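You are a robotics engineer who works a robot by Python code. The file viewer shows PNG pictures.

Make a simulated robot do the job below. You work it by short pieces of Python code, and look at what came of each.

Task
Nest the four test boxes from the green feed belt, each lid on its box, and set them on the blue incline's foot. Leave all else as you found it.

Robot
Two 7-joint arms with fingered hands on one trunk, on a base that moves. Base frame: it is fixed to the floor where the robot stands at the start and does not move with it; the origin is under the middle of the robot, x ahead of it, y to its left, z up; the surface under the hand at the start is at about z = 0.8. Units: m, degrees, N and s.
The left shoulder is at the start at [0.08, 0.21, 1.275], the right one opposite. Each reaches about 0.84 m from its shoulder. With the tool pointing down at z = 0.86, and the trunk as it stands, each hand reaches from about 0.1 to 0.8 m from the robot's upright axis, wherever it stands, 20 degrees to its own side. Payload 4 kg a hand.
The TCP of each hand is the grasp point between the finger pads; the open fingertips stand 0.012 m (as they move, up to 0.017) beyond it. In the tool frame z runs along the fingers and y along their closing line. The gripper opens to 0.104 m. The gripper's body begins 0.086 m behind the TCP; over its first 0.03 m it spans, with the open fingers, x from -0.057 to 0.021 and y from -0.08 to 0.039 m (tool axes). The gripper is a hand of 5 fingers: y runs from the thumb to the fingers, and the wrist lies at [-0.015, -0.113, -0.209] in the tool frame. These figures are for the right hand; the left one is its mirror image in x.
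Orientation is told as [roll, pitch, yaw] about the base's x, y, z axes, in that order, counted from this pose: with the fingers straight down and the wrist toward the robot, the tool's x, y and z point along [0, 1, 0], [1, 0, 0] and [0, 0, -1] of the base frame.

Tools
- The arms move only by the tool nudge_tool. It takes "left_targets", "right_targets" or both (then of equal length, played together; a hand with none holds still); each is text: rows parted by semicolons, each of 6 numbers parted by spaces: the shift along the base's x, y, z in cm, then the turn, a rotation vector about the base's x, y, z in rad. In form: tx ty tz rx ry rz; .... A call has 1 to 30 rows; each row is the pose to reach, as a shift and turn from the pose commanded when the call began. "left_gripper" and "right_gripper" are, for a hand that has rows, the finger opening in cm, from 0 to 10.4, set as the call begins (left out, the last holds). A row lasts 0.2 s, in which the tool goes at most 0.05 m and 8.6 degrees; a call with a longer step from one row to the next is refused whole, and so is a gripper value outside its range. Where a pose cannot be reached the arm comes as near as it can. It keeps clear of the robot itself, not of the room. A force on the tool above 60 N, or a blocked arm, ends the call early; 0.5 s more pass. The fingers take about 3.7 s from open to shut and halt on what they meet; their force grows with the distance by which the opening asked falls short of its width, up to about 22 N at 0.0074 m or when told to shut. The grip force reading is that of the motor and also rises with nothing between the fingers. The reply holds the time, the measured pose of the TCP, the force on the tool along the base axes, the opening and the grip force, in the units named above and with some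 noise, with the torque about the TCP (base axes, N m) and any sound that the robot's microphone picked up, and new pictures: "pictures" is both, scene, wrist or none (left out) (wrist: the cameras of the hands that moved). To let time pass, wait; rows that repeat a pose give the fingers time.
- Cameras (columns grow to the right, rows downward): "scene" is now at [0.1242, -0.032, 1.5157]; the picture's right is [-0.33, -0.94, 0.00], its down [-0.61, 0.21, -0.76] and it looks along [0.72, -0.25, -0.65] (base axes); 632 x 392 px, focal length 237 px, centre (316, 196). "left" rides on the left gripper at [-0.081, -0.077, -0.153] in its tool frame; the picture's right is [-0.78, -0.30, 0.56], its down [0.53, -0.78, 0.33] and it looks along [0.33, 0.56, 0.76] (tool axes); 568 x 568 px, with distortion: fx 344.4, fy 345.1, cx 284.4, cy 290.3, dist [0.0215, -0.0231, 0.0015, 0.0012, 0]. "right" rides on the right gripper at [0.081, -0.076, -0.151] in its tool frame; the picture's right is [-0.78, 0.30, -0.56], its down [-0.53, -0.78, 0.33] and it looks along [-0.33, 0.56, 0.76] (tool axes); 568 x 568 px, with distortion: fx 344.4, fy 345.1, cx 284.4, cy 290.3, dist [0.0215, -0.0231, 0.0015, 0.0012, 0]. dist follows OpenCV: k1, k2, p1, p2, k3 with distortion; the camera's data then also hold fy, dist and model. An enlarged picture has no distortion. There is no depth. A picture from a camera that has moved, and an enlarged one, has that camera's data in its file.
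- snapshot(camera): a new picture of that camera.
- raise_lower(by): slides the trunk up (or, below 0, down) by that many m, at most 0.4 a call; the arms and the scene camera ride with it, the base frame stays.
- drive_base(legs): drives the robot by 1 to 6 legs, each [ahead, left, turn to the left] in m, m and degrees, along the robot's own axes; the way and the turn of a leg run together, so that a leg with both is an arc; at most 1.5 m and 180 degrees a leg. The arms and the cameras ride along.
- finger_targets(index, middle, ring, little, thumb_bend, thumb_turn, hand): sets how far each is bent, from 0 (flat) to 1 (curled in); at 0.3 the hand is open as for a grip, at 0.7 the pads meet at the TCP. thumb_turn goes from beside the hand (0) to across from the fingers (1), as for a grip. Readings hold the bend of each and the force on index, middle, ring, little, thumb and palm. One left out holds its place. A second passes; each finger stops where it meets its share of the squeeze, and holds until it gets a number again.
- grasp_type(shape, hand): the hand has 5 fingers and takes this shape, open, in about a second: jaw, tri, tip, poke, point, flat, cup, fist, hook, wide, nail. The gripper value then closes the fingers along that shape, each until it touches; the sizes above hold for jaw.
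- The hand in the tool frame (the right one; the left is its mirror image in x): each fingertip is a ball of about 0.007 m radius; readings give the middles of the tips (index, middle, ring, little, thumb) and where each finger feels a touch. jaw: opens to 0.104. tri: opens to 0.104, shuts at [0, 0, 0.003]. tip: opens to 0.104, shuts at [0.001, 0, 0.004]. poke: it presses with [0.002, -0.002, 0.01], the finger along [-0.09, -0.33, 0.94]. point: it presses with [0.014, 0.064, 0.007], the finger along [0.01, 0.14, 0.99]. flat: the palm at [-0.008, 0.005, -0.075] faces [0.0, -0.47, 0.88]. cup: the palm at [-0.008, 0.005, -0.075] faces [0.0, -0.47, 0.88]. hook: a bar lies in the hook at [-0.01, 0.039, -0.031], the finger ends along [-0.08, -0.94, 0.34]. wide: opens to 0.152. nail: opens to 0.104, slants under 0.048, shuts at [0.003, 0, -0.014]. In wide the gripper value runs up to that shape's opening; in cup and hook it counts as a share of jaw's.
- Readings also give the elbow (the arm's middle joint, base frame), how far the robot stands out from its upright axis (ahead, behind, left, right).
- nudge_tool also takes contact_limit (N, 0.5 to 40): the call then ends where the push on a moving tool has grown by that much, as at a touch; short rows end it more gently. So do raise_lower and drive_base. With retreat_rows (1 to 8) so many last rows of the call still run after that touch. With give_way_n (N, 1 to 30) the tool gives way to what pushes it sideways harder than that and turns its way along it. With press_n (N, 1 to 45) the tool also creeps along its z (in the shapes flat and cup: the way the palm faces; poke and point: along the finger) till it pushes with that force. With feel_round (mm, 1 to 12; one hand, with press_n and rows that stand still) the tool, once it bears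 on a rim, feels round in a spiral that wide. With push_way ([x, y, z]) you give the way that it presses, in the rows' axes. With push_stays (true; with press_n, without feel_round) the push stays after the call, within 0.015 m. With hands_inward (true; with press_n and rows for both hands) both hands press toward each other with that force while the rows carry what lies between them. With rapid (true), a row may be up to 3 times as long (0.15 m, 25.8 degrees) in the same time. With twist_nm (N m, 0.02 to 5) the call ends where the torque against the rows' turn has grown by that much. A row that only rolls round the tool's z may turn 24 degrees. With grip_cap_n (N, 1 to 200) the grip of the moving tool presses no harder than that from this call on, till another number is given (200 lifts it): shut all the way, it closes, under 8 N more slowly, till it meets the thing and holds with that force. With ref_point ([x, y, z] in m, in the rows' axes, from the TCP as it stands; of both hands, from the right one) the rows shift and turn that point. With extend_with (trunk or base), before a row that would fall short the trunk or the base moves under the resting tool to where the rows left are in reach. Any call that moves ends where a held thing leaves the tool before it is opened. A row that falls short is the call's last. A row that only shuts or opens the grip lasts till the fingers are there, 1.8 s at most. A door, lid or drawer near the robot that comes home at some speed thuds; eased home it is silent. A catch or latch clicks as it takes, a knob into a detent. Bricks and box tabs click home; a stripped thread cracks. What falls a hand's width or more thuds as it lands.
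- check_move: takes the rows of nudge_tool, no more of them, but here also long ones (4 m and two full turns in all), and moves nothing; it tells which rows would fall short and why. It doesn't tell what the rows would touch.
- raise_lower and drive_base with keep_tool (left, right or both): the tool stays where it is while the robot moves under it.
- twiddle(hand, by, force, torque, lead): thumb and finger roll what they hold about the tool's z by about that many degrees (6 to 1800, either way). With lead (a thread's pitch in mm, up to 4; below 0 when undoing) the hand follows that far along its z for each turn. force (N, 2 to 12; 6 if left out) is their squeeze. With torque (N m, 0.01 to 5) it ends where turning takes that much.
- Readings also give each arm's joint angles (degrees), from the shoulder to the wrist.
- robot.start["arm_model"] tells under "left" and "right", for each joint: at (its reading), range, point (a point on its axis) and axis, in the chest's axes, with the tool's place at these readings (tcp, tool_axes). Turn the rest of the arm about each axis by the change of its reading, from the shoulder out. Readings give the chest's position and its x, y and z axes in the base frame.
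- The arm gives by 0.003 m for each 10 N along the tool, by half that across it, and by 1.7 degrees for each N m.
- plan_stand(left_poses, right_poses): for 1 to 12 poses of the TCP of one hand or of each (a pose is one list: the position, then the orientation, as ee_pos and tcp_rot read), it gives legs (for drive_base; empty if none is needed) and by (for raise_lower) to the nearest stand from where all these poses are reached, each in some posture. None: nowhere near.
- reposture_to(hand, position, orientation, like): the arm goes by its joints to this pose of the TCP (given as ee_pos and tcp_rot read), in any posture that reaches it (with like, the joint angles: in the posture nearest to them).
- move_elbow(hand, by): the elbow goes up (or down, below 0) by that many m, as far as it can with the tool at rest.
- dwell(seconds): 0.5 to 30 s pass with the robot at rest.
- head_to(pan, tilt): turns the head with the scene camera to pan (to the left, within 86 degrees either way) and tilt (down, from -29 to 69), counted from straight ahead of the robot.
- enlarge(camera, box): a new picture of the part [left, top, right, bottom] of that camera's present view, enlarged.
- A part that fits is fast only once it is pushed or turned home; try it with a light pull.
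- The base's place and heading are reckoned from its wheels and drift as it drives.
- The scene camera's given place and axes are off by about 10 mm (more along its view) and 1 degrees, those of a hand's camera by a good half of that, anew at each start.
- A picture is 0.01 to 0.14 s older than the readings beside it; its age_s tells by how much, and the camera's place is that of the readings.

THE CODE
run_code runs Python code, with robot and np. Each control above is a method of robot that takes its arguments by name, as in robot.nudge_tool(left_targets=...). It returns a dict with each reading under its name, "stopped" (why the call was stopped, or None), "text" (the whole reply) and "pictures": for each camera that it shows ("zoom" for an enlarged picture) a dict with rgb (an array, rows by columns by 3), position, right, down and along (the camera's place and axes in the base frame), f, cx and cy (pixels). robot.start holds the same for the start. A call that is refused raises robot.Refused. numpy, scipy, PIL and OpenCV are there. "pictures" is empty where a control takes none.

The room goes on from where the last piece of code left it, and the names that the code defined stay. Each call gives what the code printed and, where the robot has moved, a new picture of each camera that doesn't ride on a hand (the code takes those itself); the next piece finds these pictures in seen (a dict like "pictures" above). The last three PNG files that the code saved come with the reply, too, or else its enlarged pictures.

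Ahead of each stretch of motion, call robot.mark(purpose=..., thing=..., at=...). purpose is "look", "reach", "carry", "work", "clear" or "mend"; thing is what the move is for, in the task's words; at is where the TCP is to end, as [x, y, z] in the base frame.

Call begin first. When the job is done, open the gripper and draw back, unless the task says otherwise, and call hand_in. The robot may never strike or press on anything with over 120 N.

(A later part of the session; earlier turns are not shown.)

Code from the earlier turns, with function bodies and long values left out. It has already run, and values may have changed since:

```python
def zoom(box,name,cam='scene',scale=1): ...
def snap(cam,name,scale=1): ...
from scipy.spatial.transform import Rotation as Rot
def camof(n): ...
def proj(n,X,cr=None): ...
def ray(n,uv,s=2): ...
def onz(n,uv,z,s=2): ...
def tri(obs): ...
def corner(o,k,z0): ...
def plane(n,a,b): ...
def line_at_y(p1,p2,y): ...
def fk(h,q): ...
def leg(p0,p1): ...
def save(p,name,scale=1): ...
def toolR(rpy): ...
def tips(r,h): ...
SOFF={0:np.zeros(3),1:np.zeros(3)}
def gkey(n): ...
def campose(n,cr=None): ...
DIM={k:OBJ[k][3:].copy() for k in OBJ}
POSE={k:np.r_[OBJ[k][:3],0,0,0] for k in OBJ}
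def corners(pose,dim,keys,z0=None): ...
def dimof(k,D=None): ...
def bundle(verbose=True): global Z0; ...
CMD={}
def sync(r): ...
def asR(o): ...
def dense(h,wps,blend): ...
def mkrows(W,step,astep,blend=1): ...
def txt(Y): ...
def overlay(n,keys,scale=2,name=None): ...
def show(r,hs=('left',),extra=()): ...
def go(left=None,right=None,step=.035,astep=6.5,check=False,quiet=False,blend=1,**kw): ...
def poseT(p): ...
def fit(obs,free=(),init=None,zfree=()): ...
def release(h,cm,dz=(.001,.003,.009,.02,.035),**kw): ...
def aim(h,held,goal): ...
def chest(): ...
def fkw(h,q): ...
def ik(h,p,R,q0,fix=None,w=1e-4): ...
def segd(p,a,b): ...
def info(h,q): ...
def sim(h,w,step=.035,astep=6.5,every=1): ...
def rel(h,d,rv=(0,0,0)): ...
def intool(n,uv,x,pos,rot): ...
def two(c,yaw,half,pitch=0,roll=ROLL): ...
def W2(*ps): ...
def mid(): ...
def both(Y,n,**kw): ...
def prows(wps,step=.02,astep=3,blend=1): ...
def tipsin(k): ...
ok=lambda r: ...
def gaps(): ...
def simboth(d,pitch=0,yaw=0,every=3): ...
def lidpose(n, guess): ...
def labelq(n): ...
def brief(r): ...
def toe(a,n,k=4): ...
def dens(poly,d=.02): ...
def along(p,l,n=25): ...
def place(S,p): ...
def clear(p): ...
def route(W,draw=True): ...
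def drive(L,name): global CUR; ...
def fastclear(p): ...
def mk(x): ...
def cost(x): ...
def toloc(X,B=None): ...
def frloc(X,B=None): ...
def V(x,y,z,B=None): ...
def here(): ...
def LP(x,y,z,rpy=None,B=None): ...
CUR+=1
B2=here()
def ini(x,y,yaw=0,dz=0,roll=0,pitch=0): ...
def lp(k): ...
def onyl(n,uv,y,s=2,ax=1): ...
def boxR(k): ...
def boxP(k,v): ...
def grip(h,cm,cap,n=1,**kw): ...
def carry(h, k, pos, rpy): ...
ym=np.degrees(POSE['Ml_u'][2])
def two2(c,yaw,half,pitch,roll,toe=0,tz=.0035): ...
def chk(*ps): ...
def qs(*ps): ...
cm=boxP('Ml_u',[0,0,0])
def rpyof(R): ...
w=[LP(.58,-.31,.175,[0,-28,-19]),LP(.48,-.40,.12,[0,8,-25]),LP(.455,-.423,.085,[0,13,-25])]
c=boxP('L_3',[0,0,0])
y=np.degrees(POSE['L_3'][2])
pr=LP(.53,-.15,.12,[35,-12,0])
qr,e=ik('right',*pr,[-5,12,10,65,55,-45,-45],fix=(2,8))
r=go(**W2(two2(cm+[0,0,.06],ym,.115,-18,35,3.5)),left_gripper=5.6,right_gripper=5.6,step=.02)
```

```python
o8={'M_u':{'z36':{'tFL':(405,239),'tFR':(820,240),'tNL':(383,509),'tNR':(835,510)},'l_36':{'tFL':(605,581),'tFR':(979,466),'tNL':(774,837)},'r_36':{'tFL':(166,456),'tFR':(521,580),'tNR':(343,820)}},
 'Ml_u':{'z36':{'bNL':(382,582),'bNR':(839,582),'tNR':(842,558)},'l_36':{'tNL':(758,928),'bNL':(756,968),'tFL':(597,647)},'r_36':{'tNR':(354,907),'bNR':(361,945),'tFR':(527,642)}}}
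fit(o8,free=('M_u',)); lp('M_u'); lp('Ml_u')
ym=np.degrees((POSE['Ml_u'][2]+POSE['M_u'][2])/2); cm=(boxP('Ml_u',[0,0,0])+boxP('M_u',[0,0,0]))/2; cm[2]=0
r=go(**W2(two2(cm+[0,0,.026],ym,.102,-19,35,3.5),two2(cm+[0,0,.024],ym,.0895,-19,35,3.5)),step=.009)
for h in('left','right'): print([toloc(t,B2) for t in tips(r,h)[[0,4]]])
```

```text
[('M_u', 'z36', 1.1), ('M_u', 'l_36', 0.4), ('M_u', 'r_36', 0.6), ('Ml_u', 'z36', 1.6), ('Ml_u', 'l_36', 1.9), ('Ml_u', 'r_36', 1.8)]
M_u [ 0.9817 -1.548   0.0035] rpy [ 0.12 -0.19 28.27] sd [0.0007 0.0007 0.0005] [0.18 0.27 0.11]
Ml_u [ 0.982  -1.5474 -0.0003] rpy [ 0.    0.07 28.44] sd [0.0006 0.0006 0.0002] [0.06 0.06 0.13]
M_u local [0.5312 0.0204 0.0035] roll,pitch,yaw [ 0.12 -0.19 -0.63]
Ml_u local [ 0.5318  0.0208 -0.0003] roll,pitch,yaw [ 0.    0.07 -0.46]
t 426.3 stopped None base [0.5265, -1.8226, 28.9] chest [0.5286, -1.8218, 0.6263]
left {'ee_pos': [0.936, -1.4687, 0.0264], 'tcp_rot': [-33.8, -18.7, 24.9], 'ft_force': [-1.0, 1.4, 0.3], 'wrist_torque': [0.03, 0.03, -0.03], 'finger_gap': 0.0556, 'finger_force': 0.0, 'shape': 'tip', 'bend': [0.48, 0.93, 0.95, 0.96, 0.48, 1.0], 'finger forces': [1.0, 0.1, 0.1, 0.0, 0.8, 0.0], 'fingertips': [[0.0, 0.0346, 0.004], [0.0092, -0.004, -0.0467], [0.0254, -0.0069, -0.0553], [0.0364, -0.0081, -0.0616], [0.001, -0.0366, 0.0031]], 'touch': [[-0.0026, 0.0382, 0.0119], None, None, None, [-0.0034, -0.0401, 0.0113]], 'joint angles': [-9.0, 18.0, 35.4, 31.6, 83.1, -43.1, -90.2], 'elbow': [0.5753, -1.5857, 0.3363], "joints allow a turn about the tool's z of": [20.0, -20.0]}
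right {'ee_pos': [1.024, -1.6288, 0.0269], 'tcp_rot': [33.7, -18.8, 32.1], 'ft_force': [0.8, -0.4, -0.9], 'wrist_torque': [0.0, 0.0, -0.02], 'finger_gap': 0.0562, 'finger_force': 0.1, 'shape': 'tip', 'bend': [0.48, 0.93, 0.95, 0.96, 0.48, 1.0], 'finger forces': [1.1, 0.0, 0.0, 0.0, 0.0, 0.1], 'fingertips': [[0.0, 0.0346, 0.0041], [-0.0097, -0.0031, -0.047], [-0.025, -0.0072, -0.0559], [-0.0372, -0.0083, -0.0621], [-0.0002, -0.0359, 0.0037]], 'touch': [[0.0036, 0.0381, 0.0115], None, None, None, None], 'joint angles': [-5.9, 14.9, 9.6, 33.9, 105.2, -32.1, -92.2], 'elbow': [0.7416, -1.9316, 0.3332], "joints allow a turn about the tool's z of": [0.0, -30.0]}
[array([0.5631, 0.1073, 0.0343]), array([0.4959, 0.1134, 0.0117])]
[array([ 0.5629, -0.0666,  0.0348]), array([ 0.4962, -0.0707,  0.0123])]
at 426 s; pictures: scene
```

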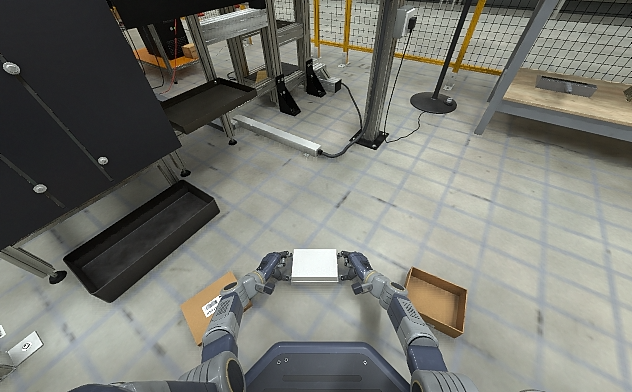

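```python
r=both(np.zeros((6,6)),15); print(ok(r))
def pitchrows(wps,step=.009,astep=3):
    # waypoints: local shift of the middle and pitch (deg)
    return prows([np.r_[V(*w[:3]),V(0,np.radians(w[3]),0)] for w in wps],step,astep)
def posesof(Y):
    c=(CMD['left'][0]+CMD['right'][0])/2; out=[]
    for y in Y:
        R=Rot.from_rotvec(y[3:]).as_matrix(); out.append({h:(c+y[:3]+R@(CMD[h][0]-c),R@CMD[h][1]) for h in('left','right')})
    return out
def low(th,rel_):  # height of grip middle that keeps the unit just on the floor
    t=np.radians(th); return max(x*np.sin(t)-z*np.cos(t) for x,z in rel_)
c=(CMD['left'][0]+CMD['right'][0])/2; cl=toloc(c,B2); ml=toloc(cm,B2); print(cl,ml)
rel_=[(ml[0]+.0582-cl[0],0-cl[2]),(ml[0]+.0582-cl[0],.0208-cl[2]),(ml[0]+.054-cl[0],.0536-cl[2])]
wps=[[0,0,.012,0]]+[[-.135*th/84,-.02*th/84,low(th,rel_)+.012-cl[2],th] for th in(20,40,60,84)]
print(np.array(wps)); Y=pitchrows(wps); ps=posesof(Y); print(len(Y)); qs(*ps[::4],ps[-1]); print(chk(*ps[1::2][:14],ps[-1],*posesof([Y[-1]-[0,0,.012,0,0,0]])))
```

```text
t 428.1 stopped None base [0.5265, -1.8226, 28.9] chest [0.5284, -1.822, 0.6263]
left {'ee_pos': [0.9373, -1.4688, 0.0263], 'tcp_rot': [-33.3, -18.8, 25.4], 'ft_force': [-8.8, 15.8, 1.5], 'mean force': [-6.89, 11.01, 2.03], 'wrist_torque': [0.08, 0.11, -0.02], 'finger_gap': 0.0581, 'finger_force': 0.1, 'shape': 'tip', 'bend': [0.48, 0.93, 0.95, 0.96, 0.46, 1.0], 'finger forces': [8.3, 0.0, 0.0, 0.0, 9.2, 0.1], 'fingertips': [[0.0, 0.0346, 0.004], [0.0092, -0.004, -0.0467], [0.0254, -0.0069, -0.0553], [0.0364, -0.0081, -0.0616], [0.0018, -0.0355, 0.0029]], 'touch': [[-0.0026, 0.0376, 0.0122], None, None, None, [-0.001, -0.0402, 0.0121]], 'joint angles': [-10.7, 17.3, 35.6, 32.8, 84.1, -41.6, -89.9], 'elbow': [0.5697, -1.5867, 0.3344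], "joints allow a turn about the tool's z of": [20.0, -10.0]}
right {'ee_pos': [1.0249, -1.6267, 0.0261], 'tcp_rot': [33.1, -18.6, 31.4], 'ft_force': [6.7, -14.6, 2.0], 'mean force': [5.17, -10.81, 2.29], 'wrist_torque': [-0.07, -0.06, -0.08], 'finger_gap': 0.0569, 'finger_force': 0.1, 'shape': 'tip', 'bend': [0.48, 0.93, 0.95, 0.96, 0.48, 1.0], 'finger forces': [8.8, 0.1, 0.0, 0.0, 7.7, 0.1], 'fingertips': [[0.0, 0.0346, 0.0041], [-0.0097, -0.0031, -0.047], [-0.025, -0.0072, -0.0559], [-0.0372, -0.0083, -0.0621], [-0.0014, -0.0367, 0.0031]], 'touch': [[0.0032, 0.0384, 0.012], None, None, None, [0.0003, -0.0411, 0.0112]], 'joint angles': [-7.1, 14.7, 9.8, 34.4, 106.1, -30.4, -92.3], 'elbow': [0.7402, -1.9329, 0.3303], "joints allow a turn about the tool's z of": [0.0, -30.0]}
True
[0.5308 0.0209 0.0262] [0.5315 0.0206 0.    ]
[[ 0.      0.      0.012   0.    ]
 [-0.0321 -0.0048  0.0306 20.    ]
 [-0.0643 -0.0095  0.0437 40.    ]
 [-0.0964 -0.0143  0.0499 60.    ]
 [-0.135  -0.02    0.0471 84.    ]]
32
left [-11.  17.  35.  33.  84. -42. -89.] 0.0 elbow [0.15 0.18 0.34] wrist [0.38 0.25 0.15] 0.116
left [-14.  13.  32.  46.  69. -40. -63.] 0.0 elbow [0.13 0.19 0.33] wrist [0.38 0.25 0.19] 0.117
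left [-16.  12.  30.  55.  49. -46. -36.] 0.0 elbow [0.12 0.19 0.33] wrist [0.4  0.24 0.22] 0.117
left [-15.  14.  29.  58.  35. -55. -19.] 0.0 elbow [0.13 0.19 0.33] wrist [0.41 0.24 0.25] 0.117
left [-14.  17.  28.  58.  27. -66.  -8.] 0.0 elbow [0.14 0.18 0.33] wrist [0.43 0.24 0.26] 0.117
left [-13.  21.  27.  54.  21. -75.  -0.] 0.0 elbow [0.17 0.18 0.34] wrist [0.45 0.24 0.27] 0.117
left [-10.  26.  26.  46.  16. -83.   5.] 0.0 elbow [0.19 0.18 0.35] wrist [0.47 0.23 0.26] 0.117
left [ -7.  31.  25.  35.  12. -87.   9.] 0.0 elbow [0.22 0.18 0.36] wrist [0.49 0.23 0.25] 0.117
left [ -5.  34.  24.  28.  10. -88.  11.] 0.0 elbow [0.23 0.19 0.37] wrist [0.5  0.23 0.24] 0.117
right [ -7.  15.  10.  35. 106. -30. -92.] 0.0 elbow [ 0.14 -0.2   0.33] wrist [ 0.38 -0.2   0.15] 0.117
right [ -5.  11.   6.  47.  78. -29. -57.] 0.0 elbow [ 0.12 -0.2   0.33] wrist [ 0.38 -0.2   0.19] 0.117
right [ -5.  10.   6.  56.  50. -37. -25.] 0.0 elbow [ 0.11 -0.21  0.33] wrist [ 0.39 -0.21  0.22] 0.117
right [ -4.  12.   6.  59.  38. -50.  -8.] 0.0 elbow [ 0.12 -0.21  0.33] wrist [ 0.41 -0.21  0.25] 0.117
right [ -4.  15.   6.  58.  31. -62.   1.] 0.0 elbow [ 0.14 -0.2   0.33] wrist [ 0.43 -0.21  0.27] 0.117
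right [ -3.  19.   5.  54.  28. -72.   8.] 0.0 elbow [ 0.16 -0.21  0.34] wrist [ 0.45 -0.22  0.27] 0.117
right [ -1.  24.   5.  47.  26. -80.  12.] 0.0 elbow [ 0.18 -0.21  0.34] wrist [ 0.47 -0.22  0.27] 0.117
right [ -0.  30.   4.  36.  25. -86.  15.] 0.0 elbow [ 0.21 -0.21  0.36] wrist [ 0.49 -0.22  0.25] 0.117
right [  0.  33.   4.  28.  24. -87.  16.] 0.0 elbow [ 0.23 -0.21  0.37] wrist [ 0.5  -0.22  0.24] 0.117
['every row is in reach']
at 428 s; pictures: scene
```

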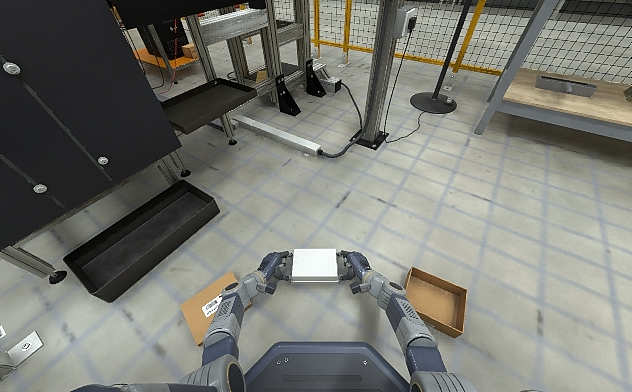

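```python
c0=c.copy()
def wp(th,clr=.012): return np.array([-.145*th/90,-.02*th/90,low(th,rel_)+clr-cl[2],th])
Y=pitchrows([[0,0,.010,0],wp(20),wp(40)],step=.006,astep=2.5); print(len(Y))
r=both(Y,16); print(ok(r))
snap('left','l_37',1); snap('right','r_37',1)
```

```text
20
t 432.6 stopped None base [0.5265, -1.8226, 28.9] chest [0.5287, -1.8218, 0.6263]
left {'ee_pos': [0.884, -1.5076, 0.0684], 'tcp_rot': [-36.2, 20.8, 24.5], 'ft_force': [-8.9, 14.8, -0.1], 'wrist_torque': [0.01, 0.02, -0.4], 'finger_gap': 0.0546, 'finger_force': 0.0, 'shape': 'tip', 'bend': [0.48, 0.93, 0.95, 0.96, 0.5, 1.0], 'finger forces': [3.5, 0.1, 0.0, 0.0, 13.1, 0.0], 'fingertips': [[0.0, 0.0346, 0.004], [0.0092, -0.004, -0.0467], [0.0254, -0.0069, -0.0553], [0.0364, -0.0081, -0.0616], [0.0002, -0.034, 0.0027]], 'touch': [[-0.0033, 0.0381, 0.0121], None, None, None, [-0.0032, -0.0396, 0.0104]], 'joint angles': [-12.2, 15.4, 25.4, 58.1, 30.3, -63.6, -10.9], 'elbow': [0.5576, -1.5898, 0.3319], "joints allow a turn about the tool's z of": [50.0, -100.0]}
right {'ee_pos': [0.9723, -1.6681, 0.0704], 'tcp_rot': [35.6, 20.8, 32.4], 'ft_force': [8.3, -15.0, -0.9], 'wrist_torque': [0.01, 0.0, 0.39], 'finger_gap': 0.0541, 'finger_force': 0.1, 'shape': 'tip', 'bend': [0.48, 0.93, 0.95, 0.96, 0.5, 1.0], 'finger forces': [3.2, 0.0, 0.1, 0.0, 13.3, 0.0], 'fingertips': [[0.0, 0.0346, 0.0041], [-0.0097, -0.0031, -0.047], [-0.025, -0.0072, -0.0559], [-0.0372, -0.0083, -0.0621], [-0.0005, -0.0349, 0.0031]], 'touch': [[0.0033, 0.0372, 0.012], None, None, None, [0.0036, -0.0387, 0.0112]], 'joint angles': [0.6, 13.7, 0.4, 59.4, 35.0, -58.5, -1.6], 'elbow': [0.7447, -1.9438, 0.3286], "joints allow a turn about the tool's z of": [100.0, -60.0]}
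True
at 433 s; pictures: scene, l_37.png, r_37.png
```

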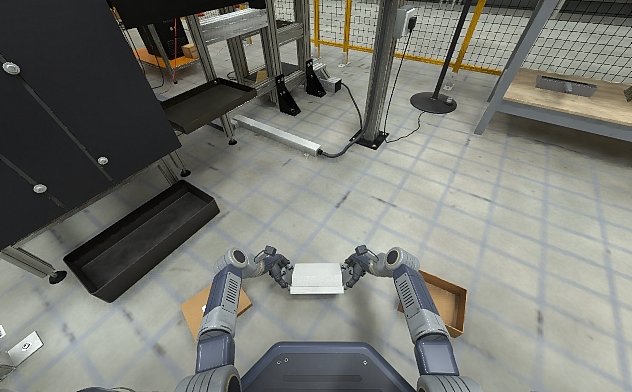

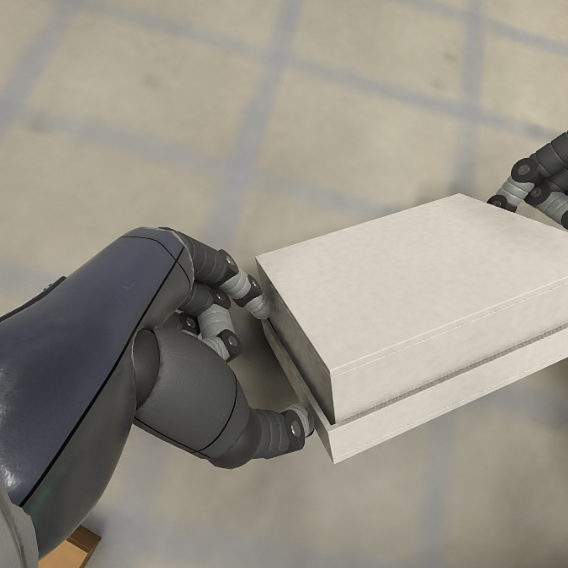

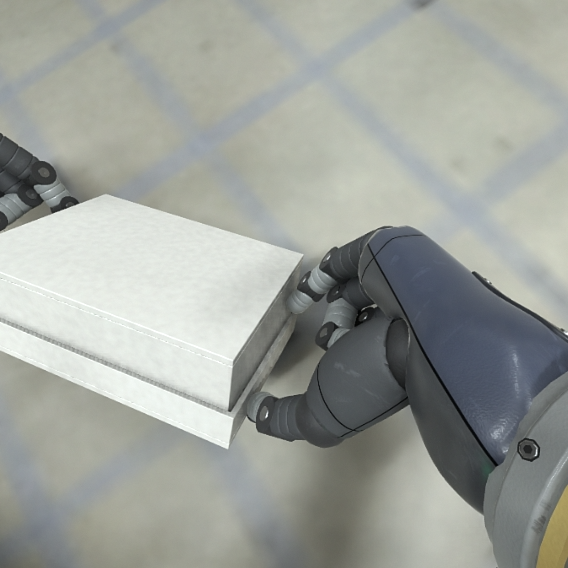

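```python
def both2(Y,n,toe=0,ramp=3,**kw):
    # toe>0: index fingers bear more
    a={}; u=CMD['left'][0]-CMD['right'][0]; c=(CMD['left'][0]+CMD['right'][0])/2; u/=np.linalg.norm(u)
    for h,s in(('left',1),('right',-1)):
        ax=np.cross(CMD[h][1][:,1],u); ax/=np.linalg.norm(ax); rows=[]
        for i,y in enumerate(Y):
            R=Rot.from_rotvec(y[3:]); T=Rot.from_rotvec(-s*ax*np.radians(toe)*min(1,(i+1)/ramp))
            rows.append(np.r_[y[:3]+R.apply(CMD[h][0]-c)-(CMD[h][0]-c),(R*T).as_rotvec()])
        a[h+'_targets']=txt(np.array(rows))
    r=robot.nudge_tool(**a,hands_inward=True,press_n=n,**kw); sync(r); brief(r)
    print(' mid',toloc((CMD['left'][0]+CMD['right'][0])/2,here()),r['left_tcp_rot'],r['right_tcp_rot'],r['left_joint angles'],r['right_joint angles'],{k:v for k,v in r.items() if k not in robot.start and not k.startswith(('left','right'))}); return r
Y=pitchrows([wp(55)-wp(40),wp(70,.010)-wp(40)],step=.006,astep=2.5); print(len(Y))
r=both2(Y,16,toe=2.0)
if ok(r):
    Y=pitchrows([wp(80,.008)-wp(70,.010),wp(90,.006)-wp(70,.010)],step=.006,astep=2.5); print(chk(*posesof([*Y[1::2],Y[-1],Y[-1]-[0,0,.008,0,0,0]])))
```

```text
14
t 435.9 None [0.5265, -1.8226, 28.9]
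  left [-7.3, 14.3, -1.1] ff 9.8 6.4 bend [0.48, 0.49, 0.99] tips [0.0, 0.0346, 0.004] [-0.0001, -0.0357, 0.0025] touch [[-0.0031, 0.0374, 0.0119], [-0.0051, -0.0401, 0.0126]]
  right [8.3, -13.3, -0.4] ff 9.8 6.4 bend [0.48, 0.49, 0.99] tips [0.0, 0.0346, 0.0041] [0.0013, -0.0366, 0.0033] touch [[0.0033, 0.0373, 0.0118], [0.0054, -0.0394, 0.0112]]
 mid [0.4175 0.0052 0.0737] [-41.6, 50.8, 20.0] [40.0, 50.8, 36.2] [-6.5, 27.4, 22.7, 41.4, 17.6, -84.2, 4.1] [2.2, 26.1, -0.5, 42.8, 30.0, -81.7, 11.3] {}
['every row is in reach']
at 436 s; pictures: scene
```

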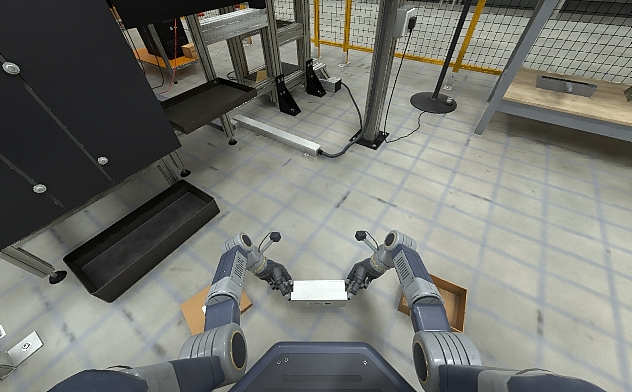

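```python
cur=np.r_[toloc((CMD['left'][0]+CMD['right'][0])/2,B2)-cl,70]
Y=pitchrows([wp(82,.008)-cur,wp(95,.005)-cur+[-.004,0,0,0],wp(96,.001)-cur+[-.004,0,0,0]],step=.005,astep=2.5); t=chk(*posesof([*Y[1::2],Y[-1],Y[-1]-[0,0,.004,0,0,0]])); print(t,len(Y)); qs(*posesof(Y[-1:]))
if 'every' in t[0]:
    r=both2(Y,15)
    snap('left','l_38',2); snap('right','r_38',1)
```

```text
['left hand would fall short: row 6, 7, 8 (row 6: joint 4 at its end (1 is at the shoulder); short by 0.004 m and 2.0 degrees; no clear posture reaches the last pose from here; it does with the base 0.141 m ahead and -0.141 to the left; it does with the tool turned by [13.0, -7.0, 3.0] degrees about the base axes; with extend_with the robot looks for a place from which the rows are in reach)', 'right hand would fall short: row 6, 7, 8 (row 6: joint 4 at its end (1 is at the shoulder); short by 0.004 m and 2.0 degrees; no clear posture reaches the last pose from here; it does with the base 0.141 m ahead and 0.141 to the left; it does with the tool turned by [-1.0, -15.0, -3.0] degrees about the base axes; with extend_with the robot looks for a place from which the rows are in reach)'] 13
left [  3.  43.  17.   3.  12. -84.  12.] 0.0082 elbow [0.27 0.21 0.39] wrist [0.5  0.23 0.2 ] 0.117
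right [  3.  44.  -1.   3.  29. -84.  13.] 0.0084 elbow [ 0.27 -0.22  0.4 ] wrist [ 0.5  -0.23  0.2 ] 0.117
at 436 s; pictures: scene
```

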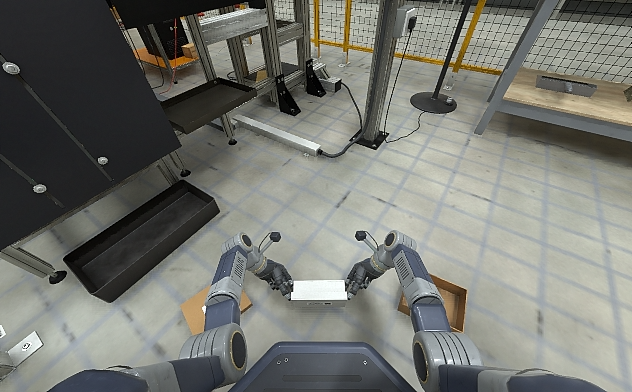

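```python
Y=pitchrows([wp(82,.008)-cur+[-.012,0,0,0],wp(95,.005)-cur+[-.03,0,0,0],wp(96,.001)-cur+[-.03,0,0,0]],step=.006,astep=2.5); t=chk(*posesof([*Y[1::2],Y[-1],Y[-1]-[0,0,.004,0,0,0]])); print(t,len(Y)); qs(*posesof(Y[-1:]))
if 'every' in t[0]:
    r=both2(Y,15)
    snap('left','l_38',2); snap('right','r_38',1)
```

```text
['every row is in reach'] 15
left [  0.  36.  19.  13.  12. -89.  12.] 0.0 elbow [0.24 0.2  0.37] wrist [0.48 0.23 0.19] 0.117
right [  3.  37.  -1.  13.  29. -88.  15.] 0.0 elbow [ 0.24 -0.22  0.37] wrist [ 0.48 -0.23  0.2 ] 0.117
t 439.4 None [0.5265, -1.8226, 28.9]
  left [-6.9, 14.5, 2.7] ff 13.0 3.2 bend [0.5, 0.46, 1.0] tips [-0.0002, 0.0322, 0.004] [0.0001, -0.0356, 0.0027] touch [[-0.0038, 0.0347, 0.0125], [-0.0043, -0.0404, 0.0111]]
  right [7.2, -13.1, 0.3] ff 11.3 3.4 bend [0.5, 0.47, 0.99] tips [0.0, 0.0332, 0.0036] [0.0008, -0.0366, 0.0034] touch [[0.0033, 0.0352, 0.0126], [0.0041, -0.0412, 0.0121]]
 mid [ 0.3469 -0.0005  0.0586] [-55.8, 75.7, 6.9] [52.3, 76.3, 47.6] [-0.7, 35.7, 20.3, 15.3, 11.5, -89.3, 12.2] [2.7, 35.7, -1.0, 15.2, 28.7, -88.5, 15.4] {}
at 439 s; pictures: scene, l_38.png, r_38.png
```

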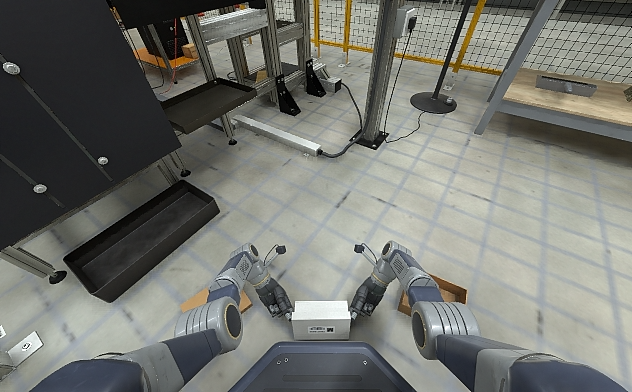

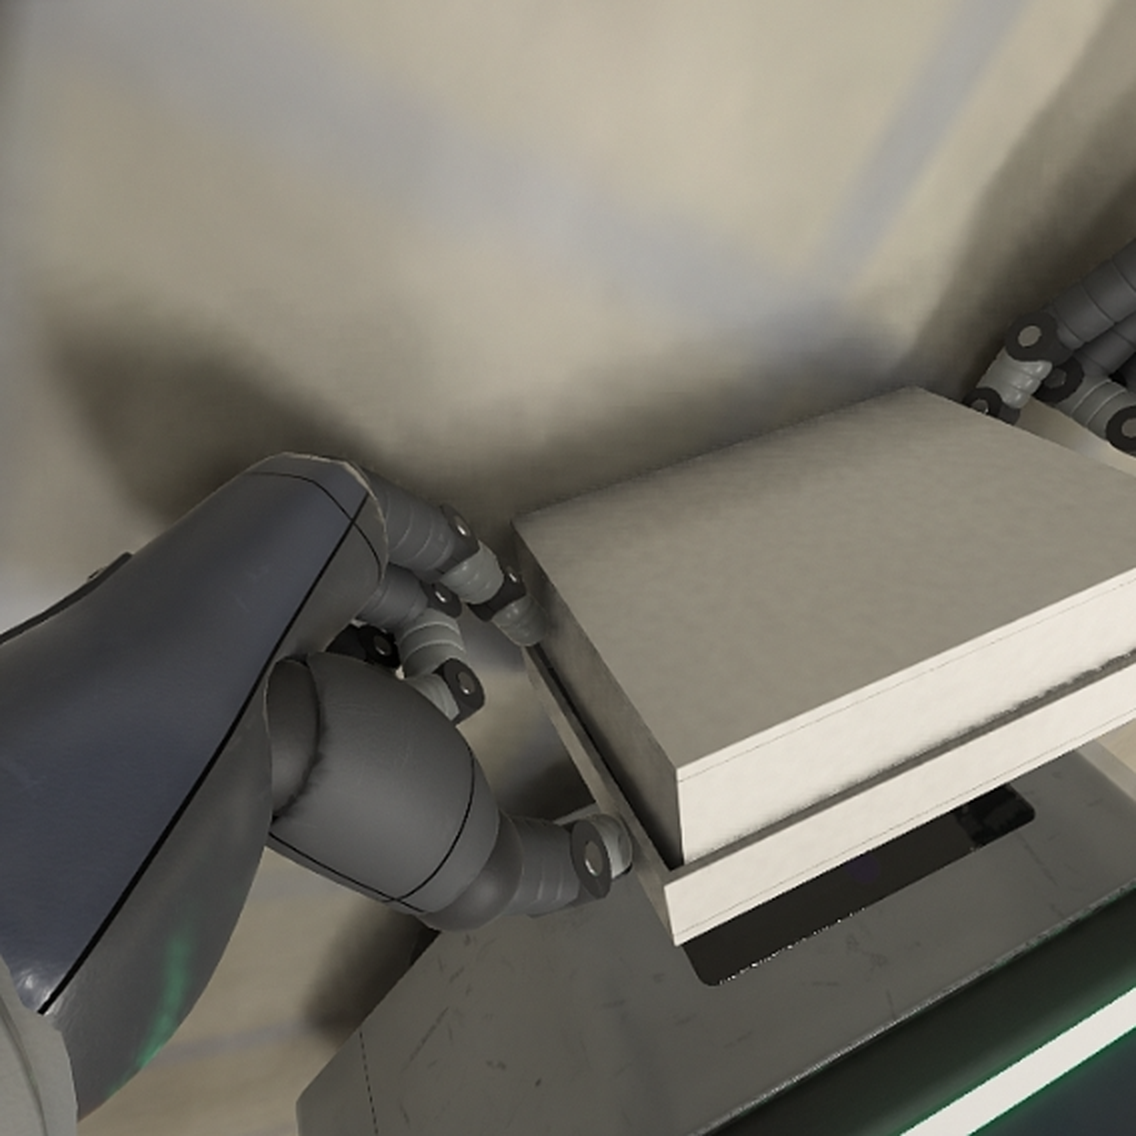

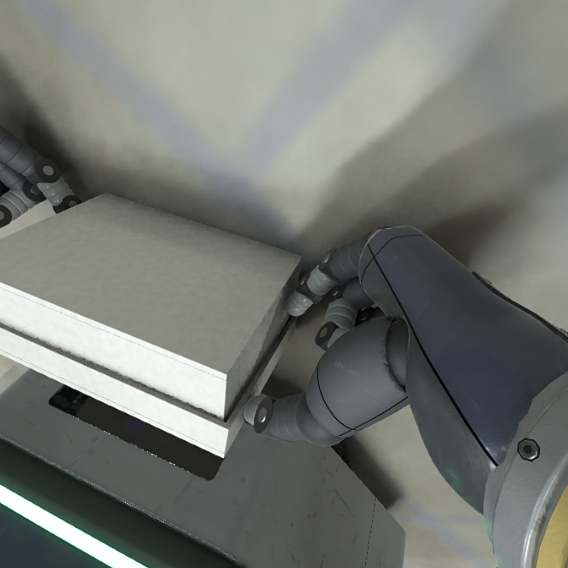

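```python
def spread(ds=(.002,.004,.006,.009,.015,.024),dz=0):
    u=CMD['left'][0]-CMD['right'][0]; u/=np.linalg.norm(u); a={}
    for h,s in(('left',1),('right',-1)): a[h+'_targets']=txt(np.array([np.r_[s*u*d,0,0,0] for d in ds]))
    r=robot.nudge_tool(**a); sync(r); brief(r); return r
r=spread()
snap('left','l_39',2); snap('right','r_39',2)
```

```text
t 441.1 None [0.5265, -1.8226, 28.9]
  left [0.0, 0.0, 0.5] ff 0.0 0.0 bend [0.47, 0.48, 1.0] tips [-0.0003, 0.036, 0.0034] [0.0001, -0.0356, 0.0027] touch [None, None]
  right [0.2, 1.1, -0.1] ff 0.0 0.0 bend [0.48, 0.47, 1.0] tips [-0.0005, 0.0356, 0.0046] [-0.0003, -0.0364, 0.0026] touch [None, None]
at 441 s; pictures: scene, l_39.png, r_39.png
```

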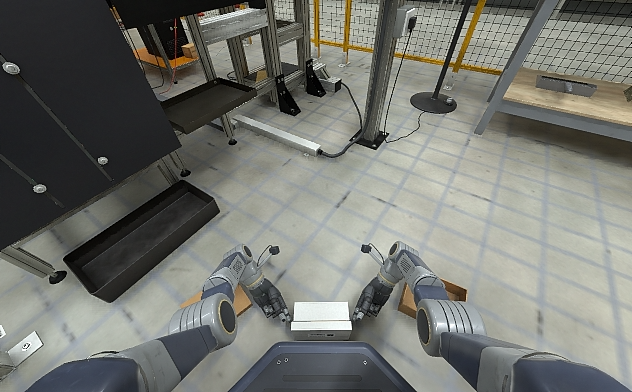

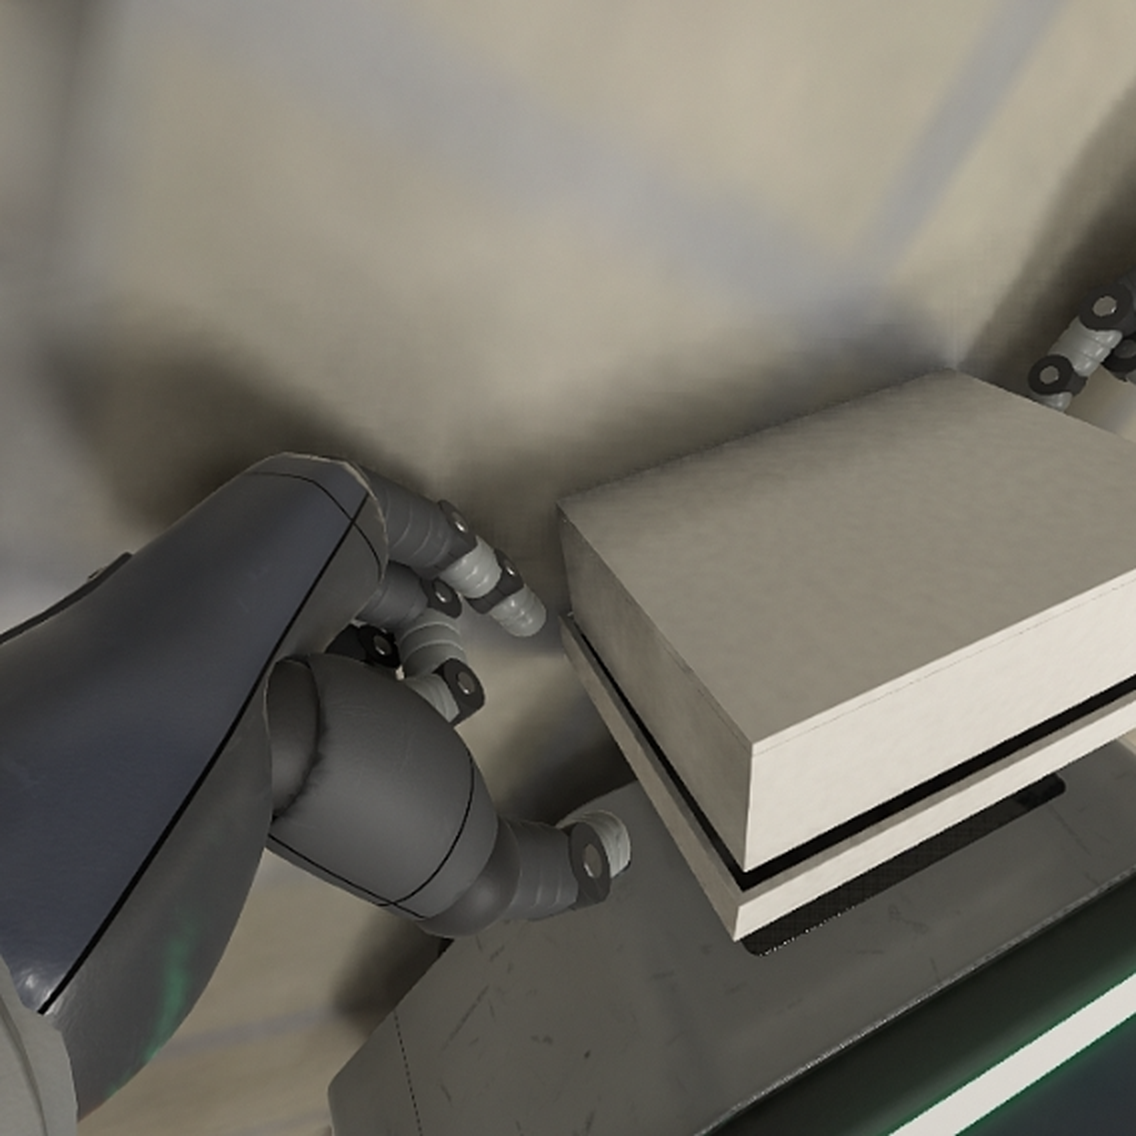

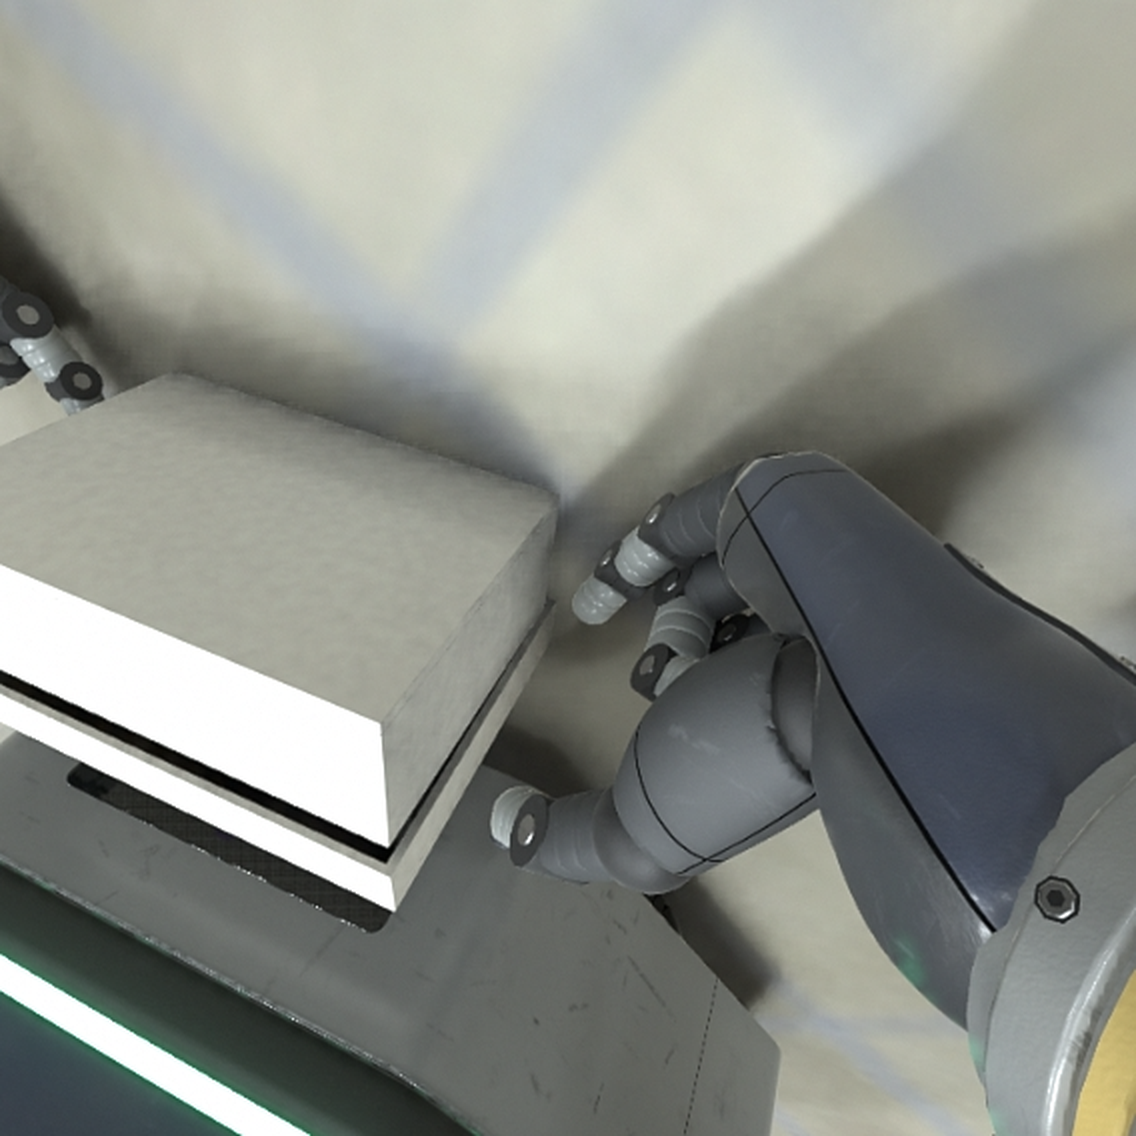

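```python
DIM['Ms']=np.array([.0506,.1593,.1076]); DIM['Mls']=np.array([.0208,.1679,.1164])
o9={'Ms_1':{'l_39':{'tFL':(752,741),'bFL':(557,501),'bFR':(955,368),'tNL':(745,871)},'r_39':{'tFR':(382,724),'bFR':(560,494),'bFL':(170,373),'tNR':(388,848)}},
'Mls_1':{'l_39':{'tFL':(737,905),'tNL':(735,941),'bFL':(560,616)},'r_39':{'tFR':(391,879),'tNR':(393,912),'bFR':(556,603)}}}
fit(o9,free=tuple(o9),init={'Ms_1':ini(.345,0,0,.003,0,7),'Mls_1':ini(.325,0)})
for k in o9: lp(k); print([ (n,toloc(X,B2)[[0,2]]) for n,X in zip(['tFL','tNL','bFL','bNL'],corners(POSE[k],dimof(k),['tFL','tNL','bFL','bNL']))])
```

```text
[('Ms_1', 'l_39', 3.8), ('Ms_1', 'r_39', 2.8), ('Mls_1', 'l_39', 1.2), ('Mls_1', 'r_39', 1.1)]
Ms_1 [ 0.8267 -1.658   0.0024] rpy [-0.04  4.19 29.33] sd [0.0007 0.0007 0.0006] [0.16 0.22 0.2 ]
Mls_1 [ 0.7952 -1.6747  0.0004] rpy [-0.08  1.77 29.5 ] sd [0.0008 0.0008 0.0007] [0.19 0.4  0.41]
Ms_1 local [ 0.3424 -0.001   0.0024] roll,pitch,yaw [-0.04  4.19  0.43]
[('tFL', array([0.3748, 0.1078])), ('tNL', array([0.3244, 0.1115])), ('bFL', array([0.367 , 0.0005])), ('bNL', array([0.3165, 0.0042]))]
Mls_1 local [ 0.3067 -0.0004  0.0004] roll,pitch,yaw [-0.08  1.77  0.6 ]
[('tFL', array([0.3198, 0.1163])), ('tNL', array([0.299, 0.117])), ('bFL', array([ 0.3162, -0.    ])), ('bNL', array([0.2954, 0.0006]))]
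at 441 s; pictures: none, as the robot has not moved
```

```python
h0=here()[2]
ps=[two2(frloc([.36,0,.075],B2),h0,.12,66,36),two2(frloc([.45,0,.105],B2),h0,.128,28,38),two2(frloc([.505,0,.095],B2),h0,.128,-4,40)]
r=go(**W2(*ps),left_gripper=9.8,right_gripper=9.8,astep=6)
r=robot.drive_base(legs=[[-.17,0,0]]); CUR+=1; SOFF[CUR]=np.zeros(3); sync(r); show(r,()); B3=here()
snap('left','l_40',2); snap('right','r_40',2); zoom([265,225,375,305],'z40',scale=2)
```

```text
t 444.8 stopped None base [0.5265, -1.8226, 28.9] chest [0.5285, -1.822, 0.6263]
left {'ee_pos': [0.9065, -1.4633, 0.0984], 'tcp_rot': [-40.1, -4.1, 29.2], 'ft_force': [-0.1, 0.2, 0.2], 'wrist_torque': [0.01, -0.01, 0.0], 'finger_gap': 0.0944, 'finger_force': 0.0, 'shape': 'tip', 'bend': [0.34, 0.93, 0.95, 0.96, 0.34, 0.98], 'finger forces': [0.0, 0.0, 0.1, 0.1, 0.1, 0.0], 'fingertips': [[0.0003, 0.0516, 0.0037], [0.0092, -0.004, -0.0467], [0.0254, -0.0069, -0.0553], [0.0364, -0.0081, -0.0616], [-0.0001, -0.0567, 0.0022]], 'joint angles': [-8.1, 7.7, 25.3, 62.5, 58.1, -49.2, -37.1], 'elbow': [0.5193, -1.6015, 0.3246], "joints allow a turn about the tool's z of": [60.0, -150.0]}
right {'ee_pos': [1.0314, -1.6916, 0.0984], 'tcp_rot': [39.8, -4.0, 29.0], 'ft_force': [-0.5, 0.0, -0.6], 'wrist_torque': [0.02, -0.02, -0.05], 'finger_gap': 0.094, 'finger_force': 0.2, 'shape': 'tip', 'bend': [0.33, 0.93, 0.95, 0.96, 0.33, 0.97], 'finger forces': [0.1, 0.0, 0.0, 0.0, 0.1, 0.0], 'fingertips': [[0.0003, 0.0559, 0.0038], [-0.0097, -0.0031, -0.047], [-0.025, -0.0072, -0.0559], [-0.0372, -0.0083, -0.0621], [0.0003, -0.0562, 0.0034]], 'joint angles': [9.0, 7.5, 3.7, 62.1, 60.8, -47.0, -35.4], 'elbow': [0.7172, -1.9604, 0.3288], "joints allow a turn about the tool's z of": [150.0, -60.0]}
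t 446.5 stopped None base [0.3797, -1.9041, 28.6] chest [0.3777, -1.9046, 0.6253]
at 446 s; pictures: scene, l_40.png, r_40.png, z40.png
```

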